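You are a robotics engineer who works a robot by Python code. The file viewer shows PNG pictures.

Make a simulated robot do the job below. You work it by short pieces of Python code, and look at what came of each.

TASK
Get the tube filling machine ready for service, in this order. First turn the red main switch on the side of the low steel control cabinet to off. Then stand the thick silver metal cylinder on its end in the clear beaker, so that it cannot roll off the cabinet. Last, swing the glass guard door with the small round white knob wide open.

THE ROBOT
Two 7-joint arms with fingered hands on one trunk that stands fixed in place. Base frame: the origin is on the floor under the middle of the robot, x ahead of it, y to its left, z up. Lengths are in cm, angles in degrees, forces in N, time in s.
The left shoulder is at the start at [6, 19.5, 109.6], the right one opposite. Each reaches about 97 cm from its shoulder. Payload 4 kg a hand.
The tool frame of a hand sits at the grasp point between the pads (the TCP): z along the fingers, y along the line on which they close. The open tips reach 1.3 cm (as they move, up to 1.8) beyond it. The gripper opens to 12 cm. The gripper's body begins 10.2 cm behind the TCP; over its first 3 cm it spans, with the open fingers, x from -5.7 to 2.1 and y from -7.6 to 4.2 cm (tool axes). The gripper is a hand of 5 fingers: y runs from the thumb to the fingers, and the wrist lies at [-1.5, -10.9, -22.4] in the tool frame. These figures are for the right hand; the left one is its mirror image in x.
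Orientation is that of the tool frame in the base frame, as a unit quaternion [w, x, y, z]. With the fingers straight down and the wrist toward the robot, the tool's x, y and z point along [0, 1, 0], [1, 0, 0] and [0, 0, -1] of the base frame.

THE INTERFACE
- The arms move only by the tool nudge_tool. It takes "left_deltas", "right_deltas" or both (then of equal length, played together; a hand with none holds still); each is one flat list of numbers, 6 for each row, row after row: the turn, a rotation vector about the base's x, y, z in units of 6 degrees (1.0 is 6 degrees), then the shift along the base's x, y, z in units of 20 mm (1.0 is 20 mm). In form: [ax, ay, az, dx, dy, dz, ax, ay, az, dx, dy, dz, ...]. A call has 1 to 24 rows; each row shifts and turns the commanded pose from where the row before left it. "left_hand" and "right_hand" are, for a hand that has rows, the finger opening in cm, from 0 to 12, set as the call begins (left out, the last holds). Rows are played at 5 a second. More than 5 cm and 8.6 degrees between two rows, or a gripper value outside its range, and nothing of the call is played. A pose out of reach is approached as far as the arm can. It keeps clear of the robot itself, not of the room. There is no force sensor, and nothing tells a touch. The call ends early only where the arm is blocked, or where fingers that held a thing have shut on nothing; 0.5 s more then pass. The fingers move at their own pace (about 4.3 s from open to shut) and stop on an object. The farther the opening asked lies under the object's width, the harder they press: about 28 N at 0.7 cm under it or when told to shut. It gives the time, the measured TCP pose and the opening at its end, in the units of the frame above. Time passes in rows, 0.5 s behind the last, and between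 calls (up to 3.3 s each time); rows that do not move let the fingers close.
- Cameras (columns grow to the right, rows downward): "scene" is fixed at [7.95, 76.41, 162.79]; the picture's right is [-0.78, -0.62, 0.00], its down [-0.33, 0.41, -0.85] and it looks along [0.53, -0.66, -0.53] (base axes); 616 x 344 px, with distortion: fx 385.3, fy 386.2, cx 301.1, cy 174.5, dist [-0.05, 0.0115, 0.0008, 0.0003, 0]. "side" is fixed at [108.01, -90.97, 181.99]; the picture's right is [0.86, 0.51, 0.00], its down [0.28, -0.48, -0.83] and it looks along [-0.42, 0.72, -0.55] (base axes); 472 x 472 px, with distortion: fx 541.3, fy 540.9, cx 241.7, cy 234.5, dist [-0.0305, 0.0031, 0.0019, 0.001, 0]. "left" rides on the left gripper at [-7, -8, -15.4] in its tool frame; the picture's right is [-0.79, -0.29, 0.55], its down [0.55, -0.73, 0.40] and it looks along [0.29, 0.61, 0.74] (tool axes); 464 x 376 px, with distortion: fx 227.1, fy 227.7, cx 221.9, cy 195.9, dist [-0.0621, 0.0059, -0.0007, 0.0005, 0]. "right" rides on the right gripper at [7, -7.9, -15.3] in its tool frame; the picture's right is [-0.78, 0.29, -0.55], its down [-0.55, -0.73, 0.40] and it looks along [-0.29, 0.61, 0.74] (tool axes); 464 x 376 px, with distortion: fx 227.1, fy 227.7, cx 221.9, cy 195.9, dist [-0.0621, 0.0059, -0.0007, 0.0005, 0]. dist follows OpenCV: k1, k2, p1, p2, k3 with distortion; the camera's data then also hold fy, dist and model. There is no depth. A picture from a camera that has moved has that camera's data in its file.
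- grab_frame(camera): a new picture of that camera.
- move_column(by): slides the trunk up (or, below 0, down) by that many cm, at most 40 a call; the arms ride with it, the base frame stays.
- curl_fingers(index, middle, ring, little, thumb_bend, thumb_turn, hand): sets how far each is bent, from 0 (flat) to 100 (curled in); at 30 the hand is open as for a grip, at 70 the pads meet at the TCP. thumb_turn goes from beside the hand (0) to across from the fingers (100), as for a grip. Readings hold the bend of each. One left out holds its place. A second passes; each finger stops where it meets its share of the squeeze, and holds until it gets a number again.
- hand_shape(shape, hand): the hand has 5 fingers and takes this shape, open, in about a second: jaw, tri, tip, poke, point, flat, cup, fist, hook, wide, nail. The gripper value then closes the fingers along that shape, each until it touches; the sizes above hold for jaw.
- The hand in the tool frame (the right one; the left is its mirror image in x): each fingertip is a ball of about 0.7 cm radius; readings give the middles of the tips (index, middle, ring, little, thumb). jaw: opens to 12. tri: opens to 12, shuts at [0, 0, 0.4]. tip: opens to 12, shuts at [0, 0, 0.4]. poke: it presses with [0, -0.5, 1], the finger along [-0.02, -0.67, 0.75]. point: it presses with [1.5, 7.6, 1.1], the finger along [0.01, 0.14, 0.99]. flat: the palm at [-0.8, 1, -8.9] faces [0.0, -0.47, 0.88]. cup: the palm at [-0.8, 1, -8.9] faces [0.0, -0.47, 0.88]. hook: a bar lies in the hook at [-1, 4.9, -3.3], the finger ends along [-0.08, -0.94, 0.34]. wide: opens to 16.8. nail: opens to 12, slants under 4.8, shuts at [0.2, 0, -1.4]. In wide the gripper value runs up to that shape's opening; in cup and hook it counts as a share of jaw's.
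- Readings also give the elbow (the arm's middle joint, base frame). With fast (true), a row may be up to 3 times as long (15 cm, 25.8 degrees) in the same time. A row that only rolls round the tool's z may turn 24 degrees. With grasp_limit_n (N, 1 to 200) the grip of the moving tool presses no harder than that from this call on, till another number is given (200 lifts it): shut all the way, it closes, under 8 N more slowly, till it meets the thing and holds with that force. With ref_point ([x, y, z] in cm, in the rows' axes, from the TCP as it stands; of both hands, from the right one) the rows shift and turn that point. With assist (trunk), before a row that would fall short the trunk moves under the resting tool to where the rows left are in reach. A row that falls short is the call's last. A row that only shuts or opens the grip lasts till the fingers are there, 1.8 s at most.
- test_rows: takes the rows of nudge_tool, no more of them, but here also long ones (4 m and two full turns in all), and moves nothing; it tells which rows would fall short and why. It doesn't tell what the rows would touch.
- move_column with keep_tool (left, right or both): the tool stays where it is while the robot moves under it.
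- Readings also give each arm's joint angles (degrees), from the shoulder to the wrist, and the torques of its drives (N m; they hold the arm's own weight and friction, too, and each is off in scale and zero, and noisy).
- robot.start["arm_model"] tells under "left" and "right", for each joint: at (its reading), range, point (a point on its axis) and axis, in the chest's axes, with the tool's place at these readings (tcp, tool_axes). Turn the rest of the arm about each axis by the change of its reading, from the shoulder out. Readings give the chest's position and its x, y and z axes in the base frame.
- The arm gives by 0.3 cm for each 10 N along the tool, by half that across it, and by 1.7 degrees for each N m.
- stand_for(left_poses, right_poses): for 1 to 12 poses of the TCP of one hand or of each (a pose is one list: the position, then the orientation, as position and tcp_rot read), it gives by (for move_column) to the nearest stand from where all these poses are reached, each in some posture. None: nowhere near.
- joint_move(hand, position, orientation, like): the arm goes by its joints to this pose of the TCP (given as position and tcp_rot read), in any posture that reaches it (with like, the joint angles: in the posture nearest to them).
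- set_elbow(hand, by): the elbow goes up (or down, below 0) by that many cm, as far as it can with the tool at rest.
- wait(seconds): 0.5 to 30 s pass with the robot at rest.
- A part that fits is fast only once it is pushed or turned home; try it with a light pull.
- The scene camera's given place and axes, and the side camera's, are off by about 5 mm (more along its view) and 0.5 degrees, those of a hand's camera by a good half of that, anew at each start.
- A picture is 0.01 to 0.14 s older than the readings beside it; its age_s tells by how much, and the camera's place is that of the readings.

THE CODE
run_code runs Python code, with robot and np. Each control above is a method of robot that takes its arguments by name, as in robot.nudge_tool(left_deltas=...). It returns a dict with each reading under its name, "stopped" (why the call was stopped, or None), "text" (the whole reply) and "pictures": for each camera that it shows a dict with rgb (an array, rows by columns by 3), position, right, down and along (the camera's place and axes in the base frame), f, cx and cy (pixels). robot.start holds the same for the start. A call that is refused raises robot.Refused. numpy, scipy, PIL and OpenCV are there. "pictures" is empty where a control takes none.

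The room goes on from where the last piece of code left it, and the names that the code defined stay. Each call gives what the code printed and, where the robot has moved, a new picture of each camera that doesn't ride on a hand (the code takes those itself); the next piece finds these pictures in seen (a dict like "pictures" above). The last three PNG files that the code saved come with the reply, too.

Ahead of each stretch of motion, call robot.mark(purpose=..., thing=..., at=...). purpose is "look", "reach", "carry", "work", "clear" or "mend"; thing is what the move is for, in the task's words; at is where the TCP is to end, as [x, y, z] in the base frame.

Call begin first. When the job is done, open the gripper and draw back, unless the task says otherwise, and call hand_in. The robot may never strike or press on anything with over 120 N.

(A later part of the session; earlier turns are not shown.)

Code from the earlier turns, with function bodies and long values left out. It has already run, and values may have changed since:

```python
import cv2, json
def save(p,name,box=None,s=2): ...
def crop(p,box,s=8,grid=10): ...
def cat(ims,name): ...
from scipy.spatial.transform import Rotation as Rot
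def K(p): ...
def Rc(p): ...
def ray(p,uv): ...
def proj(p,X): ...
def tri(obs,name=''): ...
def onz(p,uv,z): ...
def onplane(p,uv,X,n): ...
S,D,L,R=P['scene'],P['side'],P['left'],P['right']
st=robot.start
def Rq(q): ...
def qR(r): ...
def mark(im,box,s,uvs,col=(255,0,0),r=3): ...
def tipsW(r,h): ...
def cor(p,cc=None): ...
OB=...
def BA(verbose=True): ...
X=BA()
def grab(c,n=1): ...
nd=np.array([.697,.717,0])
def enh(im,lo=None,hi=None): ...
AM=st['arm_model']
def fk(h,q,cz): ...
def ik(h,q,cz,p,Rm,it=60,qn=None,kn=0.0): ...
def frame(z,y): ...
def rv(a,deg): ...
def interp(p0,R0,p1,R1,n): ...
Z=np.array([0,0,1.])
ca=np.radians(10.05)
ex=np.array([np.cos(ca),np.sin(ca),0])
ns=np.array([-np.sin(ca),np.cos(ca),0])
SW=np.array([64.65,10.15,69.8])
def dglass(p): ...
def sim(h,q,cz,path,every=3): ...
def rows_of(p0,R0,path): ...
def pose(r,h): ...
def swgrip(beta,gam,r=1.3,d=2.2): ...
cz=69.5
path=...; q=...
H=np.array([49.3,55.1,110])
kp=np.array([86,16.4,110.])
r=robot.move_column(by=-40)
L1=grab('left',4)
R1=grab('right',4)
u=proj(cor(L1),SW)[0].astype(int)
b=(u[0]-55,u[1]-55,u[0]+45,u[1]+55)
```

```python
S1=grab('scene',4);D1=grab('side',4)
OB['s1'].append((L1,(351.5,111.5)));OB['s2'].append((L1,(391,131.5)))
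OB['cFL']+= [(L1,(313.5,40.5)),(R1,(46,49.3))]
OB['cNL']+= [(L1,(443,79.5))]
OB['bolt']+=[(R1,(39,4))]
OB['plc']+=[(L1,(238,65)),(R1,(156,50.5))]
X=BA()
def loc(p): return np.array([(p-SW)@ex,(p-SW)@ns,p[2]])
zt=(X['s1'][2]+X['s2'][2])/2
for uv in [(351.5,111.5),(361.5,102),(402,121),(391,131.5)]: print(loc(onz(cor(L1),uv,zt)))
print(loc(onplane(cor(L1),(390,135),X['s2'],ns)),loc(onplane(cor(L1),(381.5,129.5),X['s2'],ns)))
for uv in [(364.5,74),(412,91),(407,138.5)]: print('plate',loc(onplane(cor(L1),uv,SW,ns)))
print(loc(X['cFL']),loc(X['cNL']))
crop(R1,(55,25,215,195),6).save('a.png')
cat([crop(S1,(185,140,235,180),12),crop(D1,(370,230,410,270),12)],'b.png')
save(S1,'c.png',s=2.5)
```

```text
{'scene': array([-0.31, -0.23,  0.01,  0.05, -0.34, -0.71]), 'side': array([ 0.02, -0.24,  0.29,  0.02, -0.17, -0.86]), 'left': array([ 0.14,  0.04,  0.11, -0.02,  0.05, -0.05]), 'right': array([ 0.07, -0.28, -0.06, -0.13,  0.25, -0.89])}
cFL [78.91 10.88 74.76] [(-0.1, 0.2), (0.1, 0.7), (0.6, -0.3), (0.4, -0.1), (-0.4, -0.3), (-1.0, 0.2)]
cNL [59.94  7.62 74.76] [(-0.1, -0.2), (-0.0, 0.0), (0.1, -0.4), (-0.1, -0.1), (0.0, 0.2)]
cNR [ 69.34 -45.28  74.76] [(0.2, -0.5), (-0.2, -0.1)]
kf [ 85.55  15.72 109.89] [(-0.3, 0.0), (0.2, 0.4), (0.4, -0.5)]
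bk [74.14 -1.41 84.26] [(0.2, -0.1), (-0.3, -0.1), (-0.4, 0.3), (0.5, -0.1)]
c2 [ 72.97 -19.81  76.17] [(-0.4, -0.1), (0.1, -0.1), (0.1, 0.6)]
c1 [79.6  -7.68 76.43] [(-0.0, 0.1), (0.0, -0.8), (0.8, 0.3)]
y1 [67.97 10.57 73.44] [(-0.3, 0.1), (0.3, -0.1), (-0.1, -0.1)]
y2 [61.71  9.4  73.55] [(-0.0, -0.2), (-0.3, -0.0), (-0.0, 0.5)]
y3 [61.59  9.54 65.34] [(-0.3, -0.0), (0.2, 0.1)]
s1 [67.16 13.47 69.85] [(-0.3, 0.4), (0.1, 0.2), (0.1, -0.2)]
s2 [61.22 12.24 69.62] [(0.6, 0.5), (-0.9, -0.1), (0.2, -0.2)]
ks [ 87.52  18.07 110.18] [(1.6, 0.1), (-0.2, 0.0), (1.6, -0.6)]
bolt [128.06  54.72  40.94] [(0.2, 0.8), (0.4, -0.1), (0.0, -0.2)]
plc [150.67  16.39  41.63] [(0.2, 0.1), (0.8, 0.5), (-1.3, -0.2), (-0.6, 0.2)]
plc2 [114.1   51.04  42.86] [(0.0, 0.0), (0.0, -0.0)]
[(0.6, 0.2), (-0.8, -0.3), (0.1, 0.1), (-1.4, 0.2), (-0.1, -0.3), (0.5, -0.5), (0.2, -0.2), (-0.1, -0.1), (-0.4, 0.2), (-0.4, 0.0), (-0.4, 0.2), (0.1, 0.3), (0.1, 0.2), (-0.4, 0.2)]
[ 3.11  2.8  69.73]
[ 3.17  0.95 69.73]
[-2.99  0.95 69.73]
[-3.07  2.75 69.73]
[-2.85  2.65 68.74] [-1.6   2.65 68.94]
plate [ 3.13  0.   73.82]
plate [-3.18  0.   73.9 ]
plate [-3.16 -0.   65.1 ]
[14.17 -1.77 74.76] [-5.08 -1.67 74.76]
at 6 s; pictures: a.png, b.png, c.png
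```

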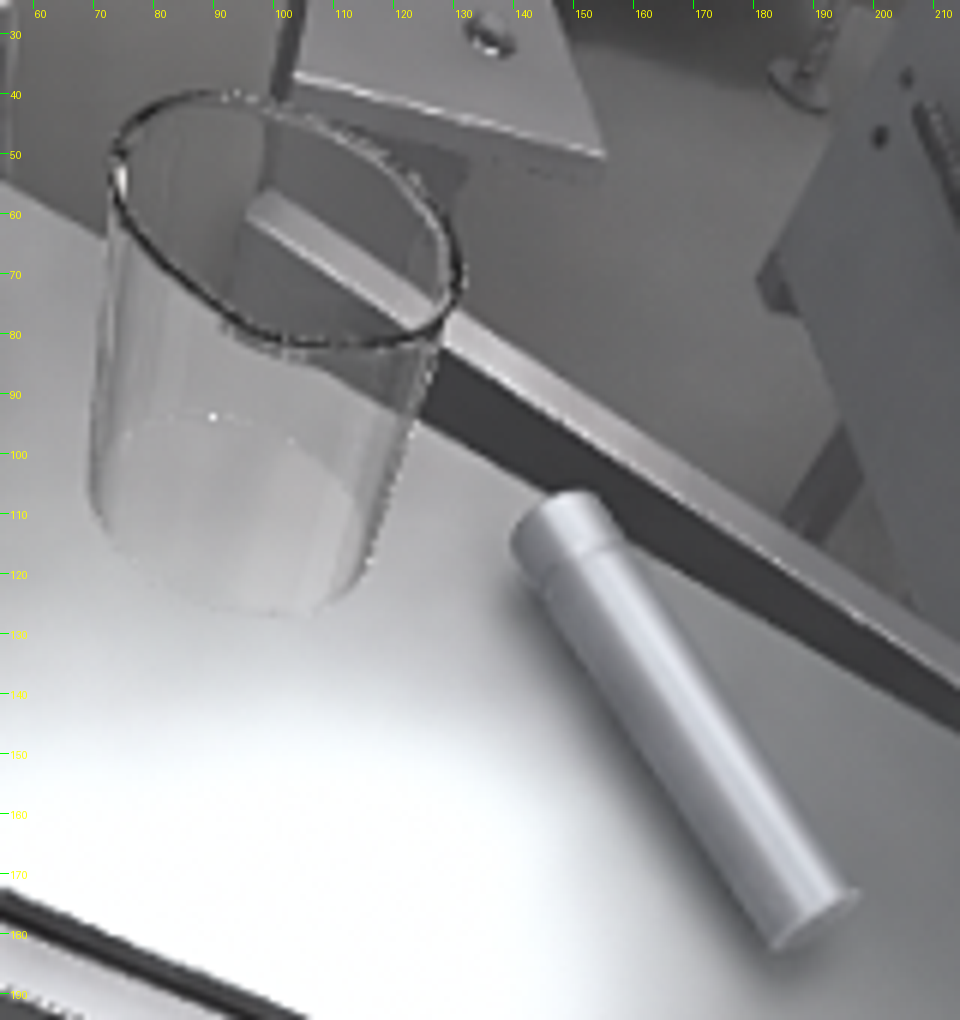

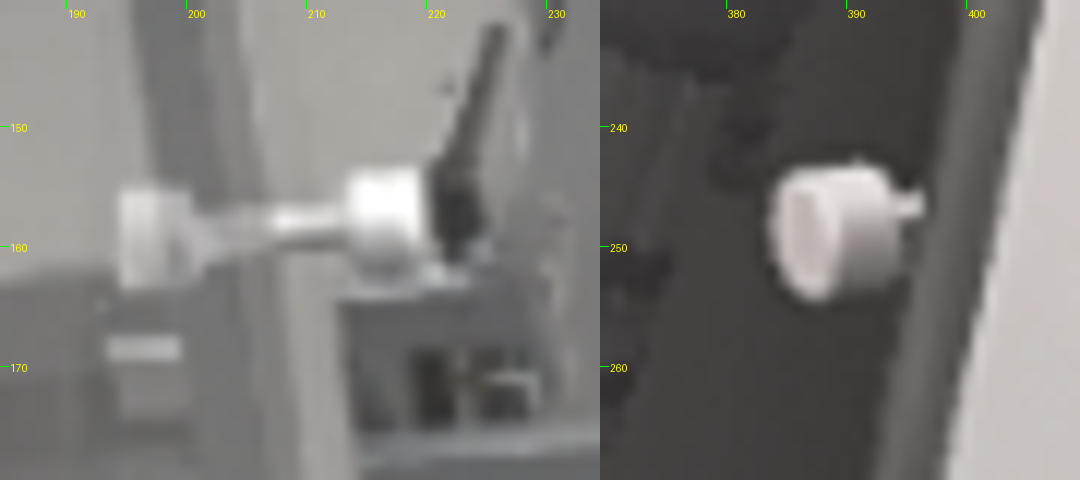

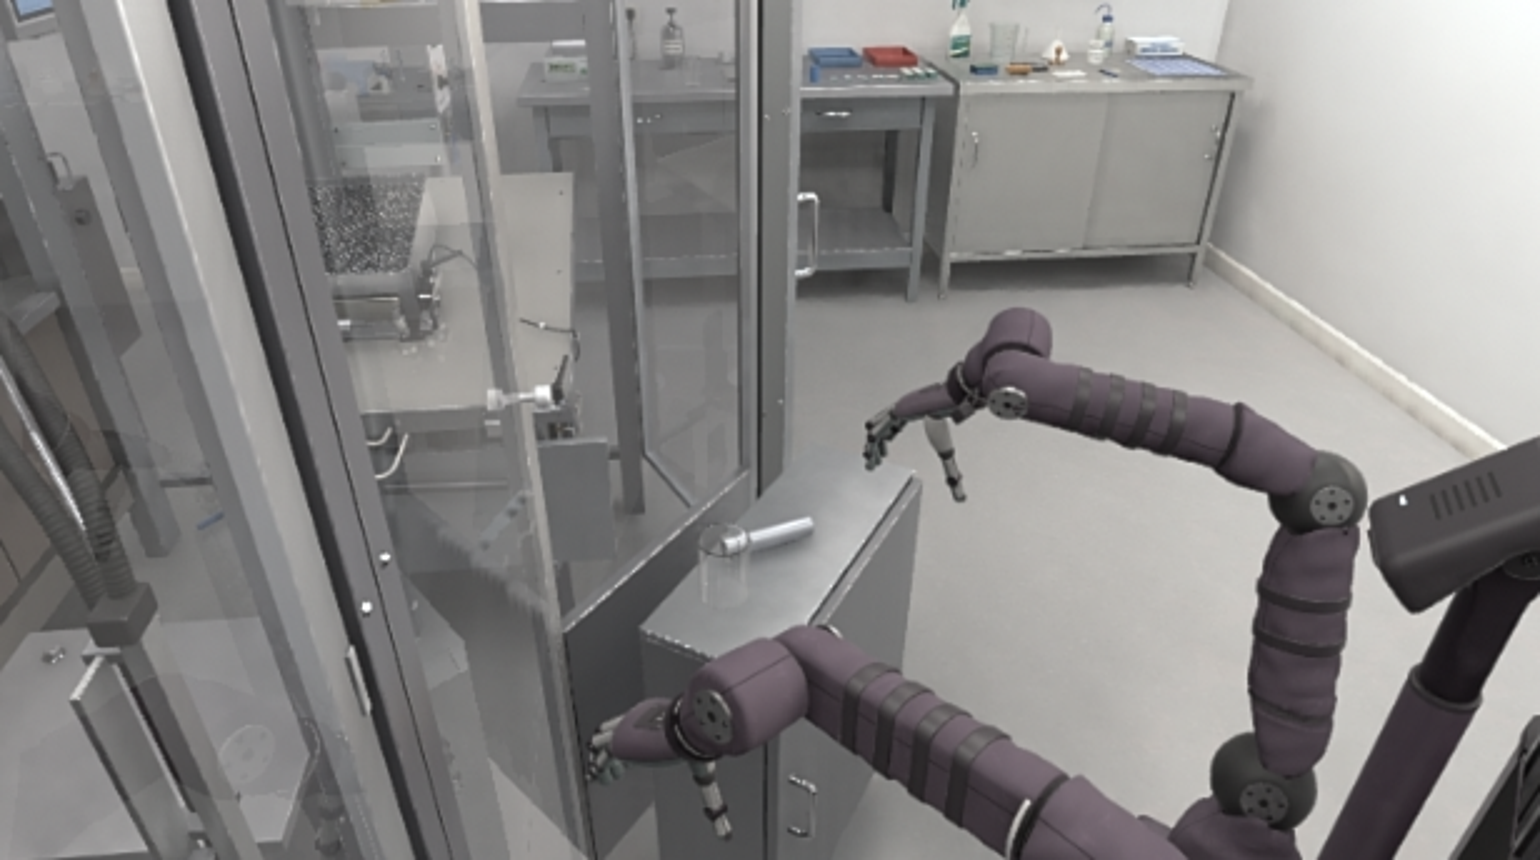

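```python
SW=np.array([64.7,10.16,69.45])
def spheres(h,w=12):
    g=w/2+.7
    s=[(.6,g,.5,.7),(-1.1,g,.5,.7),(-2.7,g,0,.7),(-4.3,g,-1.7,.7),(0,-g,.3,.7)]
    for x in (1.3,-1,-3,-4.8): s+=[(x,3.5+w*.36,-3.2,1.0),(x,3,-7.5,1.5)]
    s+=[(0,-2-w*.4,-3,1),(0.5,-3-w*.15,-8,1.8),(-1.6,-1,-11,4.1),(-1.5,-5.5,-15,4.5),(7,-8.5,-16.5,3),(-1.5,-10.9,-22.4,7.5)]
    s=np.array(s,float)
    if h=='left': s[:,0]*=-1
    return s
def dcab(Pn):
    u=(Pn-X['cNL'])@ex;v=(Pn-X['cNL'])@ns;z=Pn[:,2]
    d=np.stack([np.maximum(-2.2-u,u-19.3),np.maximum(v,-54-v),z-74.85],1)
    return np.linalg.norm(np.maximum(d,0),axis=1)+np.minimum(d.max(1),0)
def dbeak(Pn):
    rr=np.linalg.norm(Pn[:,:2]-X['bk'][:2],axis=1)
    return np.hypot(rr-3.6,np.maximum(Pn[:,2]-X['bk'][2],0))
def clear(h,path,w=12,every=1):
    s=spheres(h,w)
    for i,(p,Rm) in enumerate(path):
        if i%every!=every-1 and i!=len(path)-1: continue
        W=s[:,:3]@Rm.T+p
        a=dglass(W)-s[:,3];b=dcab(W)-s[:,3];c=dbeak(W)-s[:,3]
        print(i,p.round(1),'glass %.1f(%d) cab %.1f(%d) beaker %.1f(%d)'%(a.min(),a.argmin(),b.min(),b.argmin(),c.min(),c.argmin()))
def ease(n,k=2):
    v=np.minimum(1,np.minimum(np.arange(1,n+1),np.arange(n,0,-1))/(k+1));return np.cumsum(v)/v.sum()
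def bez(ctrl,s):
    c=[np.array(x,float) for x in ctrl]
    while len(c)>1:c=[a+(b-a)*s for a,b in zip(c[:-1],c[1:])]
    return c[0]
def flow(ctrl,R0,R1,n,k=2):
    w=Rot.from_matrix(R1@R0.T).as_rotvec()
    return [(bez(ctrl,s),Rot.from_rotvec(w*s).as_matrix()@R0) for s in ease(n,k)]
def stepmax(rows):
    a=np.array(rows).reshape(-1,6);return (np.linalg.norm(a[:,:3],axis=1).max()*6).round(1),(np.linalg.norm(a[:,3:],axis=1).max()*2).round(1)
CMD={h:pose(r,h) for h in ['left','right']}
for h in CMD: CMD[h]=((np.array(st[h+'_position'])-40*Z+CMD[h][0])/2,CMD[h][1])
pg,Rg=swgrip(15,8,r=1.9,d=2.55)
tips=np.array([[-.6,1.2,.5],[1.1,1.2,.5],[2.7,1.2,0],[4.2,1.2,-1.5],[0,-1.2,.4]])
print([loc(t) for t in tips@Rg.T+pg])
_,Rpre=swgrip(20,8)
ppre=pg-Rpre[:,2]*4.5
p0,R0=CMD['left']
path=flow([p0,np.array([55,25,74]),ppre],R0,Rpre,22)
rows=rows_of(p0,R0,path);print(stepmax(rows))
clear('left',path,10,2)
q=sim('left',r['left_joint angles'],69.55,path,4)
turn=[(SW+rv(ns,a)@(pg-SW),rv(ns,a)@Rg) for a in range(0,91,15)]
clear('left',turn,2);sim('left',q,69.55,turn,1)
print(robot.test_rows(left_deltas=rows_of(p0,R0,path+[(pg,Rg)]))['text'])
```

```text
[array([-2.31,  1.76, 70.57]), array([-0.67,  2.2 , 70.57]), array([ 0.75,  3.09, 70.64]), array([ 1.82,  4.91, 70.85]), array([-1.84,  2.33, 68.21])]
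(np.float64(4.9), np.float64(1.1))
1 [53.4 31.4 81.4] glass 5.0(11) cab 22.9(0) beaker 29.7(5)
3 [53.8 30.  79.8] glass 6.0(11) cab 20.9(0) beaker 28.3(5)
5 [54.3 28.5 78.4] glass 7.1(11) cab 18.9(0) beaker 27.0(5)
7 [54.9 26.9 77. ] glass 8.1(11) cab 17.0(0) beaker 25.7(0)
9 [55.5 25.4 75.7] glass 9.2(11) cab 15.1(0) beaker 24.1(0)
11 [56.2 23.8 74.5] glass 10.2(11) cab 13.4(0) beaker 22.7(0)
13 [57.  22.2 73.3] glass 10.5(18) cab 11.7(0) beaker 21.3(0)
15 [57.8 20.5 72.3] glass 9.1(18) cab 10.1(0) beaker 20.0(0)
17 [58.7 18.8 71.3] glass 7.5(18) cab 8.6(0) beaker 18.8(0)
19 [59.6 17.1 70.5] glass 5.9(18) cab 7.1(0) beaker 17.4(1)
21 [60.2 16.2 70.1] glass 5.0(18) cab 6.3(0) beaker 16.8(1)
3 [54. 30. 80.] [ -2. -10.   1. 111. -11.  32.  -5.] 0.0 0.0 elb [  3.  32. 103.] wr [39. 35. 99.] gl 21.0
7 [55. 27. 77.] [-23. -11. -27. 114.  33.  24. -55.] 0.0 0.0 elb [  3.  34. 102.] wr [37. 38. 91.] gl 21.0
11 [56. 24. 74.] [ -45.    1.  -69.  113.   86.   51. -112.] 0.0 0.0 elb [ 10.  33. 102.] wr [38. 39. 82.] gl 19.0
15 [58. 20. 72.] [ -23.   26.  -62.  112.  109.   92. -127.] 0.0 0.0 elb [ 23.  27. 100.] wr [42. 40. 73.] gl 17.0
19 [60. 17. 70.] [ -10.   41.  -48.  102.  119.  114. -135.] 0.0 0.0 elb [31. 27. 94.] wr [48. 38. 64.] gl 13.0
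21 [60. 16. 70.] [  -2.   42.  -37.   98.  116.  114. -138.] 0.0 0.0 elb [32. 29. 92.] wr [50. 37. 62.] gl 13.0
0 [62.4 12.3 69.4] glass 4.3(18) cab 2.7(0) beaker 12.8(1)
1 [62.4 12.4 69.9] glass 5.8(18) cab 2.7(0) beaker 12.6(1)
2 [62.6 12.4 70.4] glass 6.7(18) cab 2.7(0) beaker 12.4(1)
3 [62.9 12.4 70.8] glass 7.2(18) cab 2.7(0) beaker 12.2(1)
4 [63.3 12.5 71.1] glass 7.1(18) cab 2.7(0) beaker 12.0(0)
5 [63.8 12.6 71.3] glass 6.4(18) cab 2.7(0) beaker 11.7(0)
6 [64.3 12.7 71.4] glass 5.2(18) cab 2.7(0) beaker 11.5(0)
0 [62. 12. 69.] [  -4.   46.  -35.   92.  117.  112. -135.] 0.0 0.0 elb [34. 27. 90.] wr [54. 34. 62.] gl 12.0
1 [62. 12. 70.] [  -5.   42.  -35.   96.  117.  104. -123.] 0.0 0.0 elb [32. 28. 92.] wr [52. 34. 64.] gl 13.0
2 [63. 12. 70.] [  -7.   38.  -36.   99.  116.   95. -110.] 0.0 0.0 elb [30. 27. 94.] wr [51. 34. 66.] gl 14.0
3 [63. 12. 71.] [-10.  34. -38. 101. 113.  86. -95.] 0.0 0.0 elb [28. 27. 96.] wr [50. 34. 69.] gl 15.0
4 [63. 13. 71.] [-13.  32. -39. 100. 108.  76. -78.] 0.0 0.0 elb [27. 27. 97.] wr [50. 34. 71.] gl 15.0
5 [64. 13. 71.] [-16.  31. -41.  97. 101.  69. -60.] 0.0 0.0 elb [26. 26. 98.] wr [51. 34. 74.] gl 14.0
6 [64. 13. 71.] [-19.  31. -42.  93.  92.  65. -39.] 0.0 0.0 elb [26. 25. 98.] wr [53. 34. 76.] gl 13.0
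every row is in reach
left fingertips at the last pose, as now bent (base frame): [[62.3, 10.8, 76.0], [63.9, 11.5, 76.0], [65.2, 12.6, 76.1], [65.8, 14.9, 76.5], [62.0, 13.0, 62.7]]
at 6 s; pictures: scene, side
```

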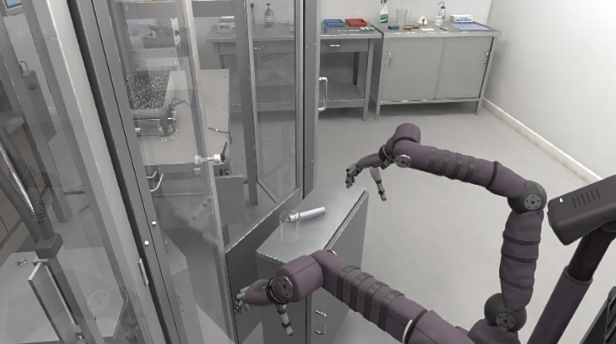

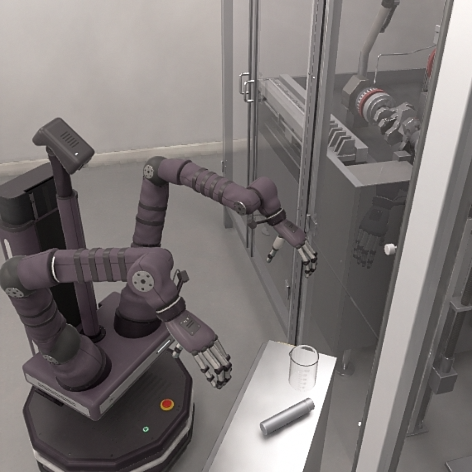

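```python
def show(r,h):
    print('t',r['time'],'stopped',r['stopped'])
    p,Rm=pose(r,h);print(h,p,'err',p-CMD[h][0],'roterr',np.degrees(Rot.from_matrix(Rm@CMD[h][1].T).as_rotvec()))
    for k in ['gripper_width','bend','fingertips','joint angles','joint torques','elbow']:print(' ',k,r[h+'_'+k])
    print('  chest',r['chest position'])
def go(h,path,hand=None,**kw):
    rows=rows_of(*CMD[h],path);a={h+'_deltas':rows}
    if hand is not None:a[h+'_hand']=hand
    r=robot.nudge_tool(**a,**kw)
    CMD[h]=path[-1]
    show(r,h)
    if r['stopped'] or np.linalg.norm(pose(r,h)[0]-CMD[h][0])>1: print(r['text'])
    return r
_,Rpre=swgrip(19,14)
ppre=pg-Rpre[:,2]*4.5
path=flow([p0,np.array([55,25,74]),ppre],R0,Rpre,18)
robot.mark(purpose='reach',thing='red main switch',at=pg.round(1).tolist())
r=go('left',path,5)
L3=grab('left',4);save(L3,'a.png')
def swbox(ang=0):
    return np.array([SW+rv(ns,ang)@(ex*a+ns*b+Z*c) for a in(-3.05,3.05) for b in(.95,2.8) for c in(-.5,.5)])
u=proj(cor(L3),SW+ns*2)[0].astype(int);print(u)
b=(u[0]-65,u[1]-65,u[0]+65,u[1]+65);mark(enh(crop(L3,b,7)),b,7,proj(cor(L3),swbox()),(0,255,0)).save('b.png')
```

```text
t 10.4 stopped None
left [60.09 16.11 70.52] err [-0.17 -0.05 -0.02] roterr [-0.24  0.05  0.27]
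  gripper_width 5.05
  bend [54.0, 53.0, 53.0, 53.0, 54.0, 100.0]
  fingertips [[-0.59, 3.23, 0.37], [1.11, 3.19, 0.42], [2.76, 3.28, -0.01], [4.25, 3.65, -1.53], [0.02, -3.32, 0.4]]
  joint angles [-3.4, 37.6, -37.2, 98.5, 111.0, 107.6, -136.4]
  joint torques [-6.57, -19.13, 0.57, -5.84, 1.06, 1.07, -0.08]
  elbow [29.78, 29.11, 93.65]
  chest [0.18, -0.02, 69.53]
[243 264]
at 10 s; pictures: scene, side, a.png, b.png
```

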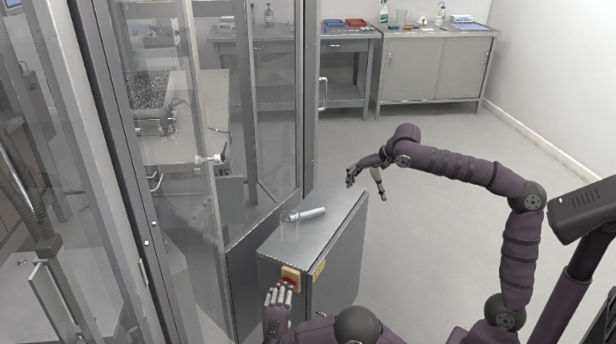

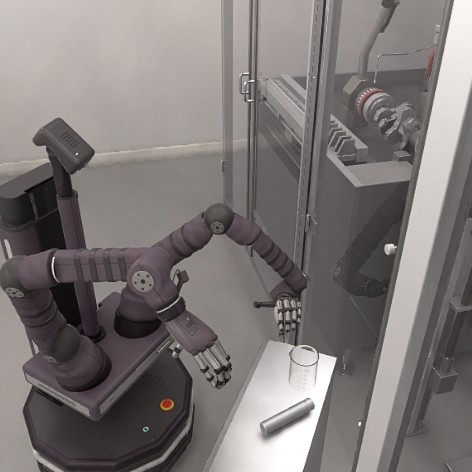

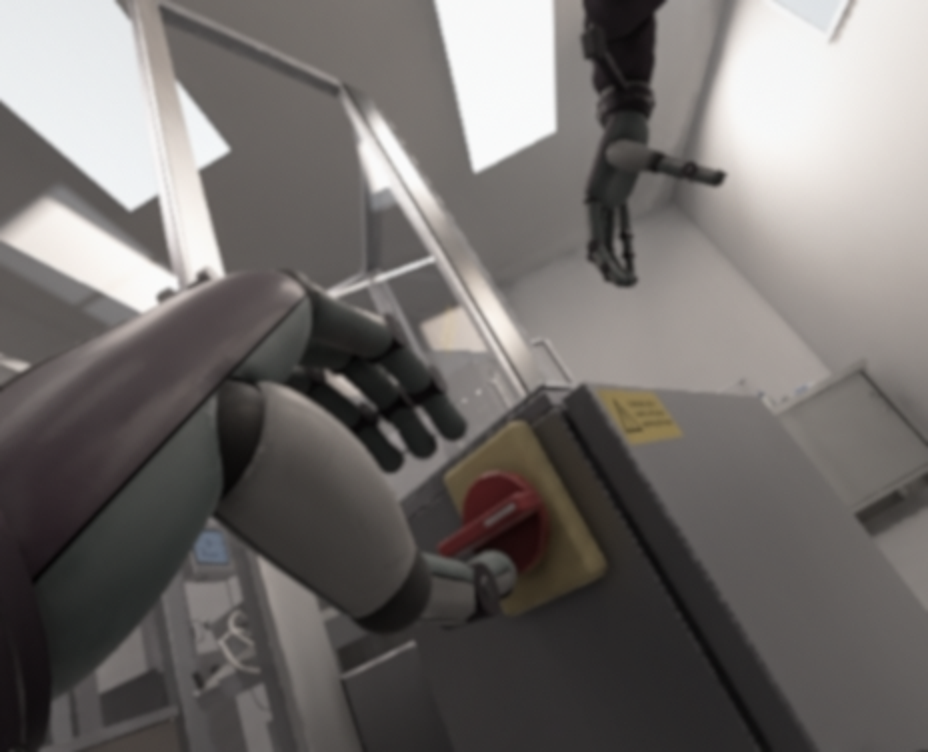

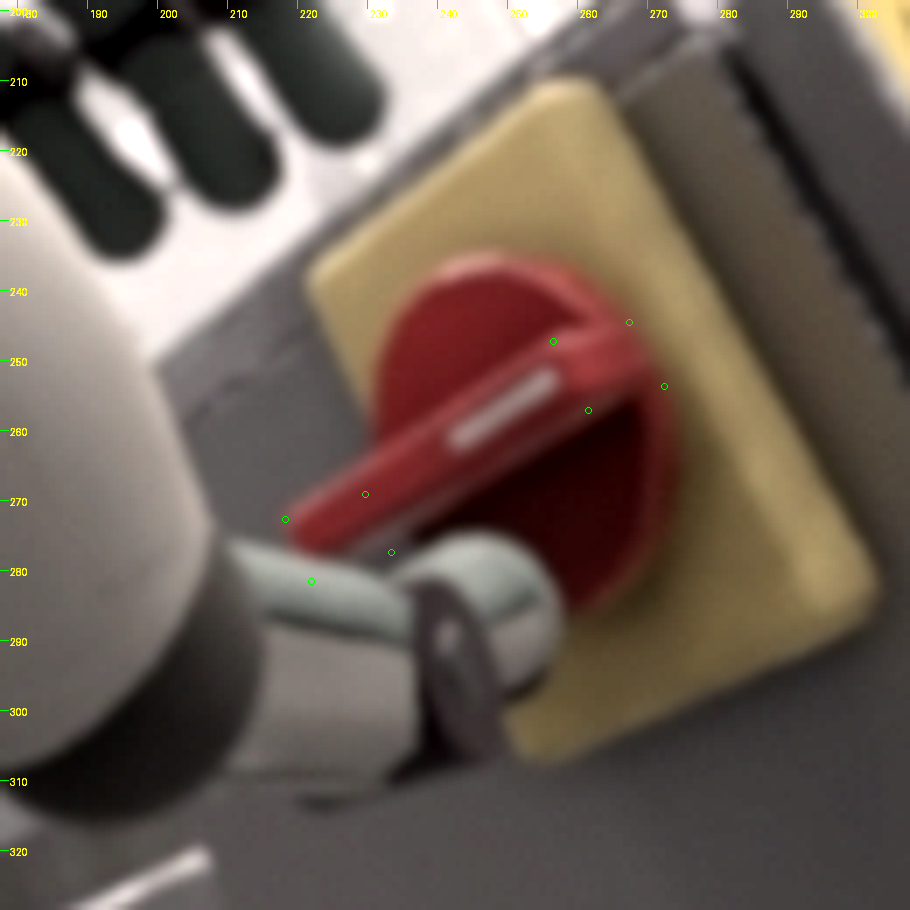

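```python
SW=np.array([64.7,10.16,69.53])
pg,Rg=swgrip(13,8,r=1.75,d=2.5)
path=flow([CMD['left'][0],pg],CMD['left'][1],Rg,6)
r=go('left',path,3.6)
r=go('left',[CMD['left']],0)
print([loc(t) for t in tipsW(r,'left')])
def look_sw(ang,name='b.png'):
    p=grab('left',3);u=proj(cor(p),SW+ns*2)[0].astype(int)
    b=(u[0]-75,u[1]-75,u[0]+75,u[1]+75);s=grab('scene',3)
    cat([mark(enh(crop(p,b,5)),b,5,proj(cor(p),swbox(ang)),(0,255,0)),crop(s,(255,245,325,320),10)],name)
look_sw(0)
```

```text
t 12.1 stopped None
left [62.5  12.27 69.41] err [-0.04 -0.05 -0.12] roterr [-0.12 -0.08 -0.08]
  gripper_width 3.61
  bend [58.0, 58.0, 58.0, 58.0, 57.0, 100.0]
  fingertips [[-0.62, 2.51, 0.42], [1.13, 2.52, 0.49], [2.65, 2.7, 0.03], [4.18, 2.8, -1.5], [0.03, -2.63, 0.34]]
  joint angles [6.3, 44.0, -20.1, 89.2, 108.2, 106.5, -136.7]
  joint torques [-7.7, -20.44, 2.82, -6.35, 1.15, 0.48, -0.07]
  elbow [32.72, 31.19, 89.76]
  chest [0.18, 0.0, 69.57]
t 14.3 stopped None
left [62.46 12.37 69.49] err [-0.08  0.05 -0.04] roterr [-0.25 -0.27 -0.09]
  gripper_width 0.4
  bend [68.0, 68.0, 69.0, 71.0, 69.0, 100.0]
  fingertips [[-0.5, 1.0, 0.5], [1.07, 0.96, 0.52], [2.65, 1.0, 0.0], [4.18, 0.76, -1.54], [0.0, -0.82, 0.34]]
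  joint angles [6.4, 44.0, -20.0, 89.1, 108.3, 106.6, -136.9]
  joint torques [-7.55, -19.05, 2.37, -5.5, 0.83, 0.06, -0.1]
  elbow [32.44, 31.26, 89.73]
  chest [0.17, -0.01, 69.56]
[array([-2.17,  1.84, 70.41]), array([-0.64,  2.18, 70.37]), array([ 0.79,  3.03, 70.49]), array([ 1.93,  4.89, 70.46]), array([-1.77,  2.35, 68.63])]
at 14 s; pictures: scene, side, b.png
```

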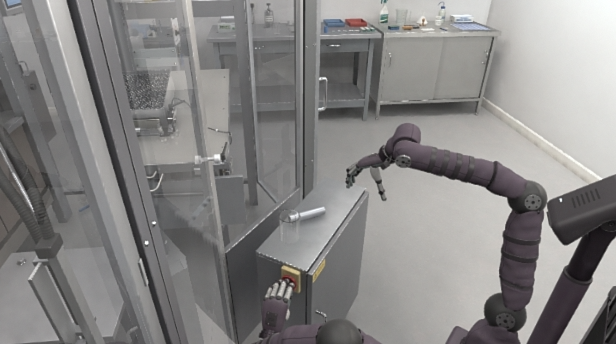

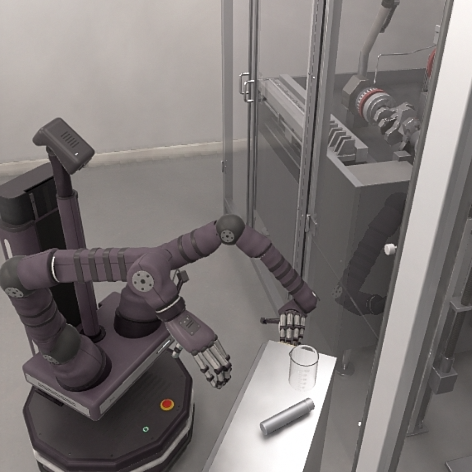

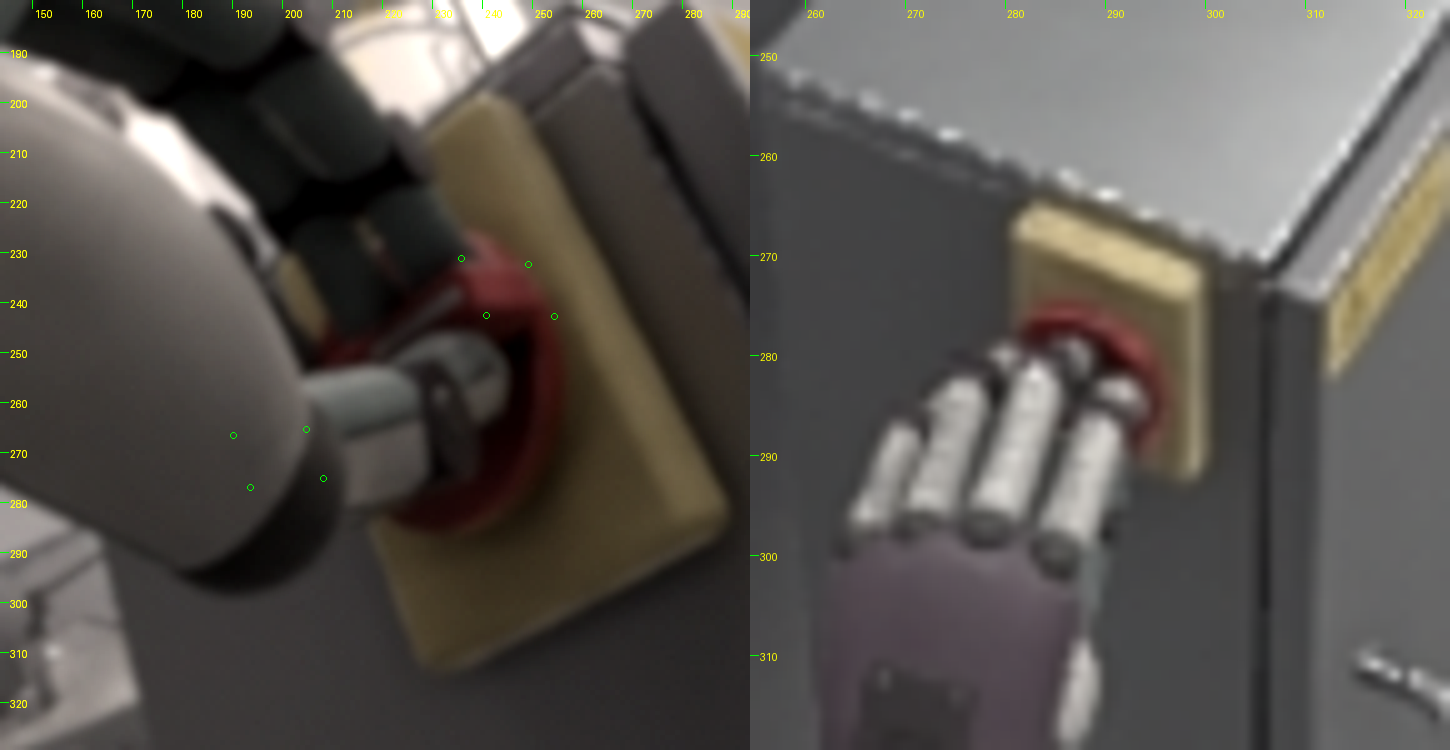

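```python
def swp(a): return (SW+rv(ns,a)@(pg-SW),rv(ns,a)@Rg)
robot.mark(purpose='work',thing='red main switch',at=swp(90)[0].round(1).tolist())
r=go('left',[swp(a) for a in (3,8,14,20,25)])
look_sw(25)
```

```text
t 15.9 stopped None
left [62.5  12.32 70.34] err [-0.2  -0.02  0.07] roterr [-0.23 -0.51  0.12]
  gripper_width 0.36
  bend [69.0, 68.0, 68.0, 71.0, 69.0, 100.0]
  fingertips [[-0.45, 0.96, 0.51], [1.09, 1.14, 0.41], [2.78, 1.08, 0.02], [4.18, 0.76, -1.54], [0.13, -0.87, 0.28]]
  joint angles [7.2, 36.8, -17.2, 96.5, 107.9, 91.9, -116.5]
  joint torques [-7.71, -20.07, 2.71, -6.23, 1.44, 0.53, 0.08]
  elbow [29.93, 32.49, 92.87]
  chest [0.17, -0.01, 69.53]
at 16 s; pictures: scene, side, b.png
```

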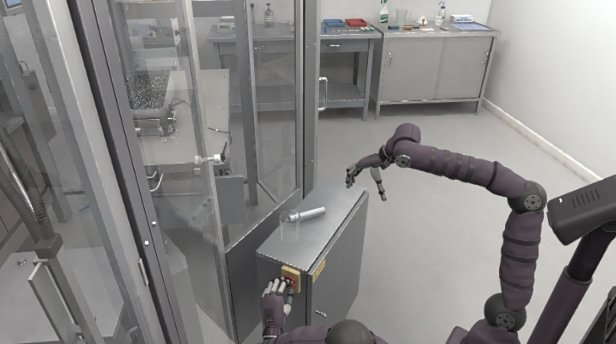

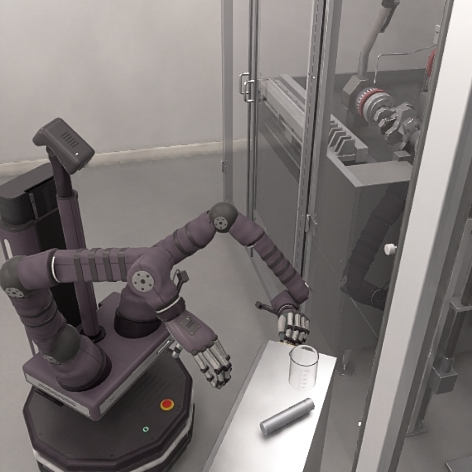

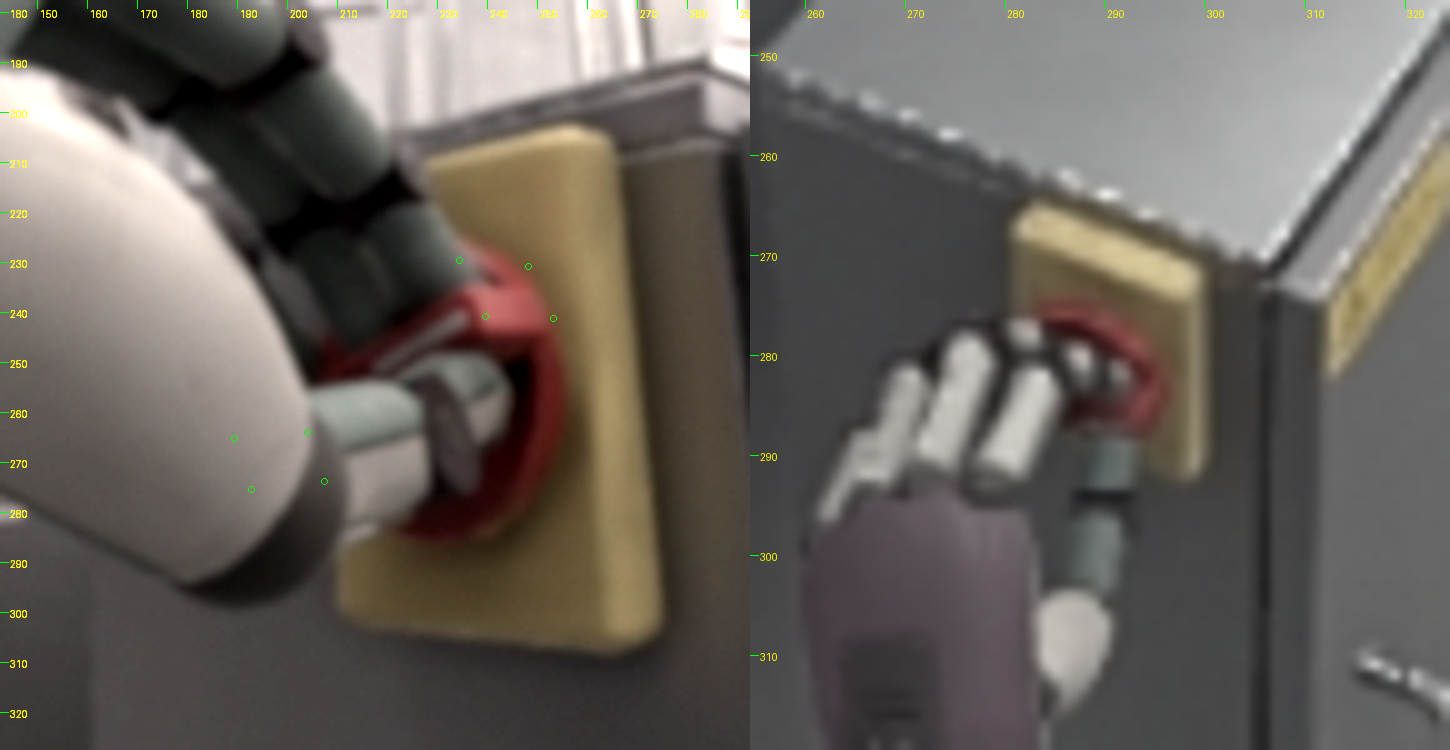

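```python
r=go('left',[swp(a) for a in (29,36,44,52,60,68,76,83,89,93)])
look_sw(90)
```

```text
t 18.4 stopped None
left [64.3  12.69 71.49] err [-0.05  0.05  0.21] roterr [ 0.05 -0.42  0.21]
  gripper_width 0.36
  bend [70.0, 68.0, 68.0, 71.0, 68.0, 100.0]
  fingertips [[-0.45, 0.96, 0.51], [1.17, 0.98, 0.43], [2.7, 1.06, -0.01], [4.18, 0.76, -1.54], [0.13, -0.87, 0.28]]
  joint angles [-3.8, 26.8, -21.7, 93.7, 84.6, 57.9, -36.3]
  joint torques [-6.82, -15.2, 2.32, -7.15, 0.68, -0.38, -0.12]
  elbow [25.18, 30.06, 97.76]
  chest [0.14, -0.01, 69.53]
at 18 s; pictures: scene, side, b.png
```

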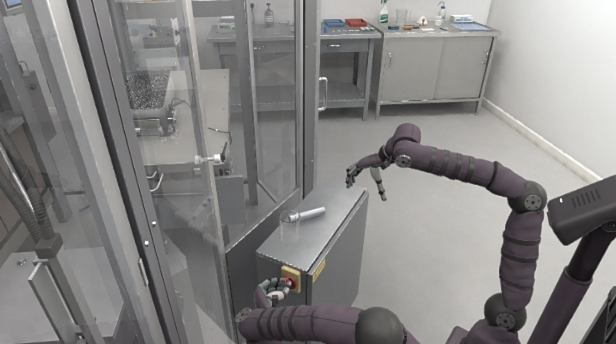

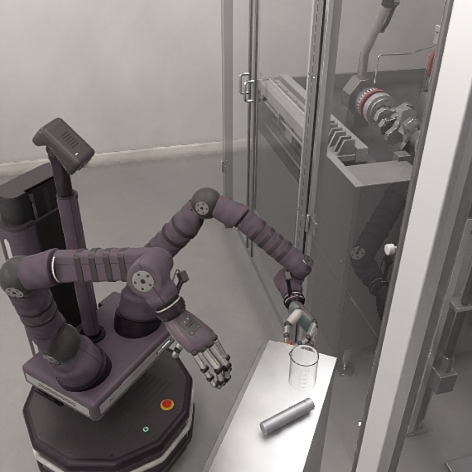

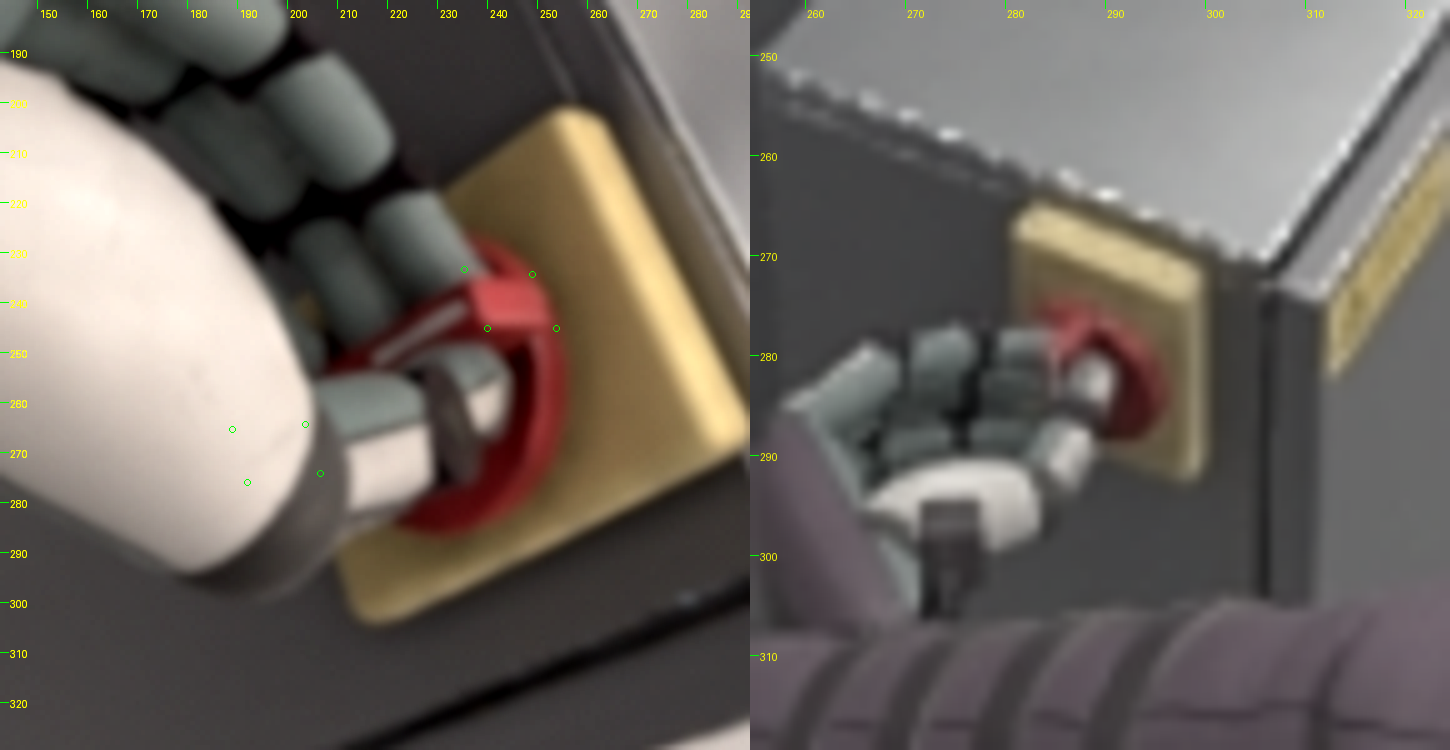

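```python
def sw_angle(p,uv):
    l=loc(onplane(cor(p),uv,SW+ns*2.8,ns));return l,np.degrees(np.arctan2(l[2]-SW[2],-l[0]))
La=grab('left',3);print(sw_angle(La,(235.5,240.5)),sw_angle(La,(218,251.5)))
r=go('left',[swp(a) for a in (96,98)])
look_sw(90)
Lb=grab('left',3)
```

```text
(array([ 0.01,  2.8 , 72.35]), np.float64(90.24200165141562)) (array([ 0.06,  2.8 , 70.31]), np.float64(94.56559485991652))
t 19.6 stopped None
left [64.45 12.65 71.26] err [-0.05 -0.01 -0.  ] roterr [ 0.21 -0.53  0.53]
  gripper_width 0.3
  bend [70.0, 68.0, 68.0, 71.0, 68.0, 100.0]
  fingertips [[-0.75, 0.74, 0.36], [1.17, 0.98, 0.43], [2.8, 1.15, 0.04], [4.18, 0.76, -1.54], [-0.02, -1.05, 0.25]]
  joint angles [-5.0, 27.0, -22.4, 92.7, 81.4, 57.2, -29.2]
  joint torques [-6.07, -14.02, 2.74, -6.93, 1.04, -0.52, -0.03]
  elbow [25.06, 29.68, 97.56]
  chest [0.13, -0.01, 69.53]
at 20 s; pictures: scene, side, b.png
```

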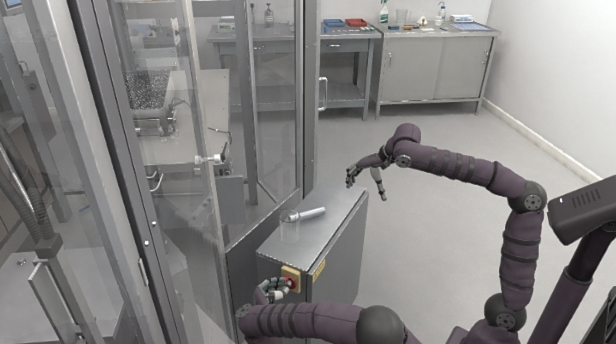

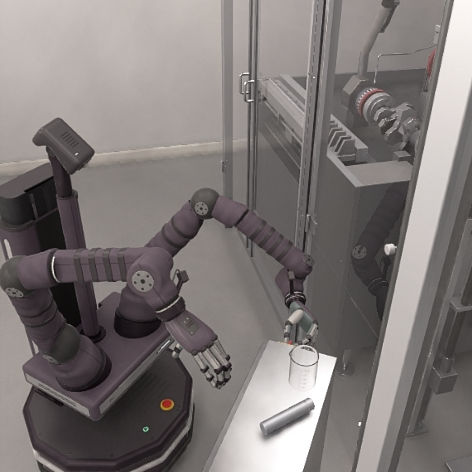

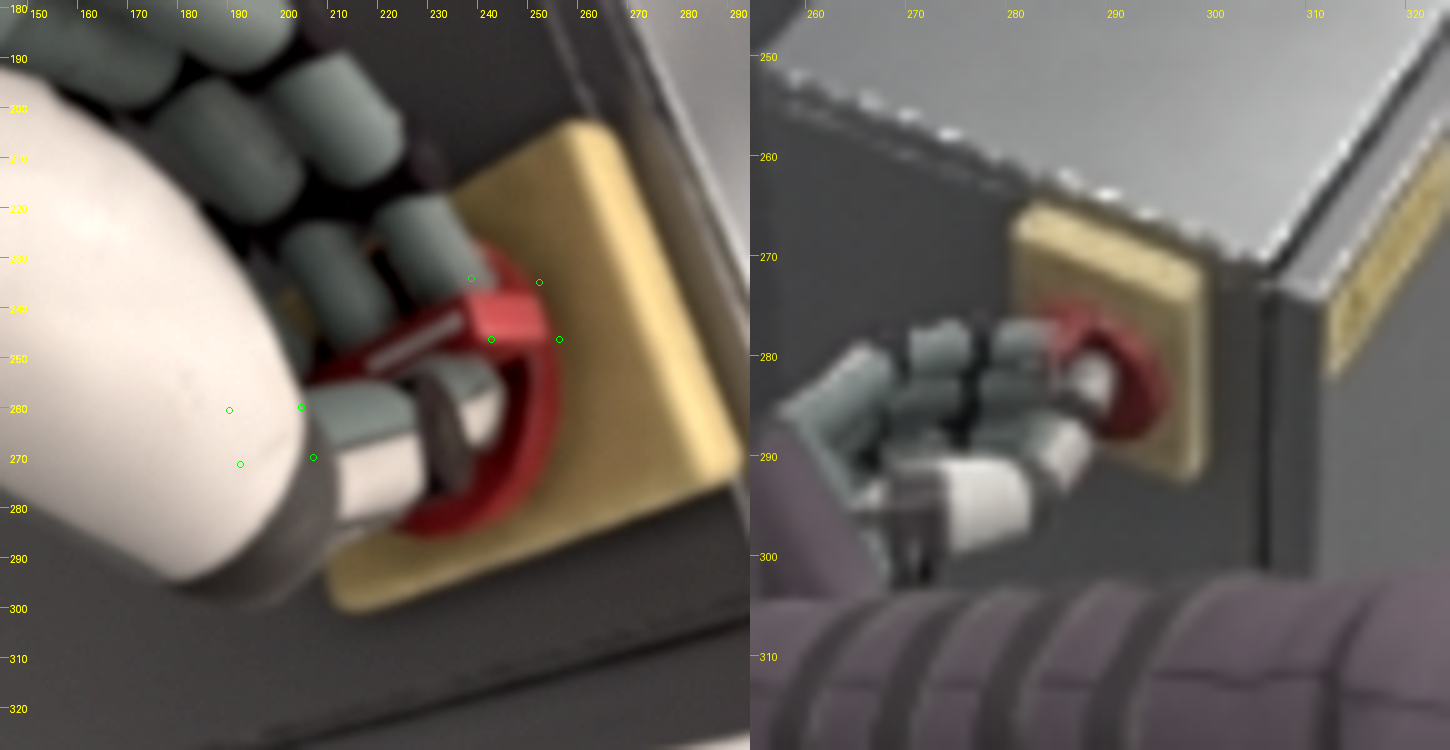

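```python
OB['kf'].append((S1,(220,158)));OB['ks']=[(L,(262,72.5)),(R,(46,30.5)),(S1,(207,158))]
OB['hinge']=[(D,(307.7,214.8)),(L,(232.5,349))]
del OB['plc'],OB['bolt']
X=BA(False)
for k in ['kf','ks','hinge','cNL','cFL','bk']:print(k,X[k])
print(tri([(cor(S1),(551,203)),(cor(D1),(93,150))],'head corner'))
import itertools,time
H=np.r_[X['hinge'][:2],110.];kp=X['kf']+nd*.6;kp[2]=110
er=np.array([nd[1],-nd[0],0])
def kgrip(phi,al,pit):
    # phi: 0 thumb under, +90 thumb on hinge side ; al: tilt about closing axis ; pit: tilt about tool x
    Rk=frame(nd,Z*np.cos(np.radians(phi))+er*np.sin(np.radians(phi)))
    Rk=rv(Rk[:,1],al)@Rk;return rv(Rk[:,0],pit)@Rk
rgL=np.array(AM['left']['range'])
def run(h,q,cz,path):
    out=[]
    for p,Rm in path:
        q,e,e2,PP=ik(h,q,cz,p,Rm,it=15);out.append((q,e+e2,PP))
    return out
def dpose(a,p,Rm): return (H+rv(Z,-a)@(p-H),rv(Z,-a)@Rm)
q0=np.array(r['left_joint angles']);res=[]
for phi,al,pit in itertools.product([-30,0,30,60,90],[-25,0,25],[0]):
    Rk=kgrip(phi,al,pit)
    o1=run('left',q0,69.55,flow([CMD['left'][0],np.array([60,20,85]),kp-Rk[:,2]*15,kp],CMD['left'][1],Rk,24))
    o2=run('left',o1[-1][0],69.55,[dpose(a,kp,Rk) for a in range(5,91,5)])
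    ok=[o[1]<.5 for o in o2];amax=90 if all(ok) else 5*ok.index(False)
    print(phi,al,pit,'reach err %.1f'%o1[-1][1],o1[-1][0].round(0),o1[-1][2][3].round(0),'max',amax,'elb45',o2[8][2][3].round(0),'end',o2[amax//5-1][0].round(0),o2[amax//5-1][2][3].round(0))
```

```text
kf [ 85.38  15.75 109.92]
ks [ 87.71  18.29 110.14]
hinge [49.26 55.43 87.34]
cNL [59.88  7.72 74.82]
cFL [78.81 10.95 74.82]
bk [74.04 -1.32 84.36]
head corner [  6.68   3.39 121.9 ] [array([-3.7,  1.5]), array([-2.2, -1.5])]
[  6.68   3.39 121.9 ]
-30 -25 0 reach err 64.9 [  -9.   39.    7.   74.  163.   76. -171.] [31. 24. 94.] max 0 elb45 [  2.  32. 102.] end [ -67.  -83.   -1.  134.  139.  -17. -126.] [-8. 52. 66.]
-30 0 0 reach err 8.2 [-25.  73. -50.  14. -88.  72. 120.] [38. 11. 81.] max 0 elb45 [ 10.  30. 103.] end [-128.  -52.   21.  143.  -96.  107.  101.] [21. 48. 85.]
-30 25 0 reach err 24.0 [-28.  72. -35.  14. -90.  89. 104.] [37.  9. 82.] max 0 elb45 [  7.  20. 105.] end [-105.  -41.   28.  134.  -88.  114.   97.] [10. 49. 89.]
0 -25 0 reach err 48.9 [128. -83.  35.  60.  66.  -1.  43.] [29. -2. 85.] max 0 elb45 [-6. -1. 96.] end [  9. -69. -17. 142. -88. -87.  98.] [-25.  21.  86.]
0 0 0 reach err 0.0 [-30.  76. -96.  21. -55.  47. 102.] [38. 10. 83.] max 60 elb45 [  5. -16.  75.] end [-117.   97. -141.  146.  -27.  -54.   88.] [ -8. -12.  79.]
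0 25 0 reach err 15.4 [-30.  70. -53.  25. -91.  73.  91.] [37.  9. 84.] max 0 elb45 [-14.  34.  44.] end [ 128.  113.  -99.    3. -123.   96. -171.] [-17.  37.  49.]
30 -25 0 reach err 0.0 [ -30.   35.  -32.   59. -158.   21.  125.] [27. 20. 98.] max 0 elb45 [10. 45. 93.] end [ -64.  -71.  -15.  124. -147.  -48.  110.] [-7. 52. 73.]
30 0 0 reach err 0.0 [ -39.   86. -128.   53.  -43.    6.   95.] [35.  3. 81.] max 50 elb45 [ 15. -14.  75.] end [ -85.  103. -146.  136.  -20.  -78.   80.] [ 11. -15.  77.]
30 25 0 reach err 3.7 [-29.  72. -72.  25. -91.  53.  76.] [37. 10. 83.] max 40 elb45 [-8.  5. 99.] end [-122.   45. -106.  125. -150.   58.  134.] [ -4.   7. 101.]
60 -25 0 reach err 0.0 [-28.  57. -36.   8. -14.  34. -30.] [35. 13. 90.] max 0 elb45 [ -5.  11. 102.] end [-128.   50. -146.  108.   83.  114. -115.] [ -8.   8. 100.]
60 0 0 reach err 0.0 [ -46.   75. -110.   54.  -42.   -7.   47.] [32.  3. 87.] max 55 elb45 [  2. -11.  88.] end [-110.   80. -145.  136.  -49.  -87.   36.] [-4. -8. 89.]
60 25 0 reach err 0.0 [  1.  66.  61.  37. 163.  49.  27.] [39. 21. 83.] max 10 elb45 [40. 12. 65.] end [ 13.  63.  76.  69. 163.  58.  19.] [38. 28. 83.]
90 -25 0 reach err 12.3 [-18.  50.  43.  27. -91.  65. -39.] [32. 16. 93.] max 0 elb45 [ -1.  26. 104.] end [-35. -48.   7.  84.  36.  99. -97.] [-14.  41.  90.]
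90 0 0 reach err 0.0 [ -16.   46.   22.   41. -104.   39.  -25.] [32. 18. 93.] max 90 elb45 [ -4.  33. 101.] end [ -33.  -64.  -12.  116. -137.  -81.   42.] [-19.  42.  81.]
90 25 0 reach err 2.4 [  2.  83. 118.  50. 163.  42. -53.] [41. 20. 76.] max 0 elb45 [34. -2. 68.] end [-128.   61.  146.  114.   99.  114. -155.] [-14.   6.  96.]
at 20 s; pictures: none, as the robot has not moved
```

```python
SW0=np.array([64.7,10.16,69.45])
pg0=SW0+ns*2.55-ex*1.9
segs=[(flow([p0,np.array([55,25,74]),ppre],R0,Rpre,18),[-3.4, 37.6, -37.2, 98.5, 111.0, 107.6, -136.4]),
(flow([ppre,pg],Rpre,Rg,6),[6.3, 44.0, -20.1, 89.2, 108.2, 106.5, -136.7]),
([swp(a) for a in (3,8,14,20,25)],[7.2, 36.8, -17.2, 96.5, 107.9, 91.9, -116.5]),
([swp(a) for a in (29,36,44,52,60,68,76,83,89,93)],[-3.8, 26.8, -21.7, 93.7, 84.6, 57.9, -36.3]),
([swp(a) for a in (96,98)],[-5.0, 27.0, -22.4, 92.7, 81.4, 57.2, -29.2])]
q=np.array([0.4, -6.3, 6.9, 103.3, -25.9, 49.1, 11.2])
for pth,qe in segs:
    o=run('left',q,69.55,pth);print(o[-1][0].round(1),qe);q=np.array(qe)
```

```text
[  -5.6   39.1  -40.8   97.9  112.7  109.4 -135.4] [-3.4, 37.6, -37.2, 98.5, 111.0, 107.6, -136.4]
[  -1.5   46.4  -31.8   89.5  115.   111.8 -134.2] [6.3, 44.0, -20.1, 89.2, 108.2, 106.5, -136.7]
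[   4.2   37.6  -21.4   96.   109.5   93.1 -115.2] [7.2, 36.8, -17.2, 96.5, 107.9, 91.9, -116.5]
[ -5.   27.8 -23.4  93.   84.8  58.9 -35.5] [-3.8, 26.8, -21.7, 93.7, 84.6, 57.9, -36.3]
[ -4.8  27.8 -22.5  91.6  81.   57.9 -28.1] [-5.0, 27.0, -22.4, 92.7, 81.4, 57.2, -29.2]
at 20 s; pictures: none, as the robot has not moved
```

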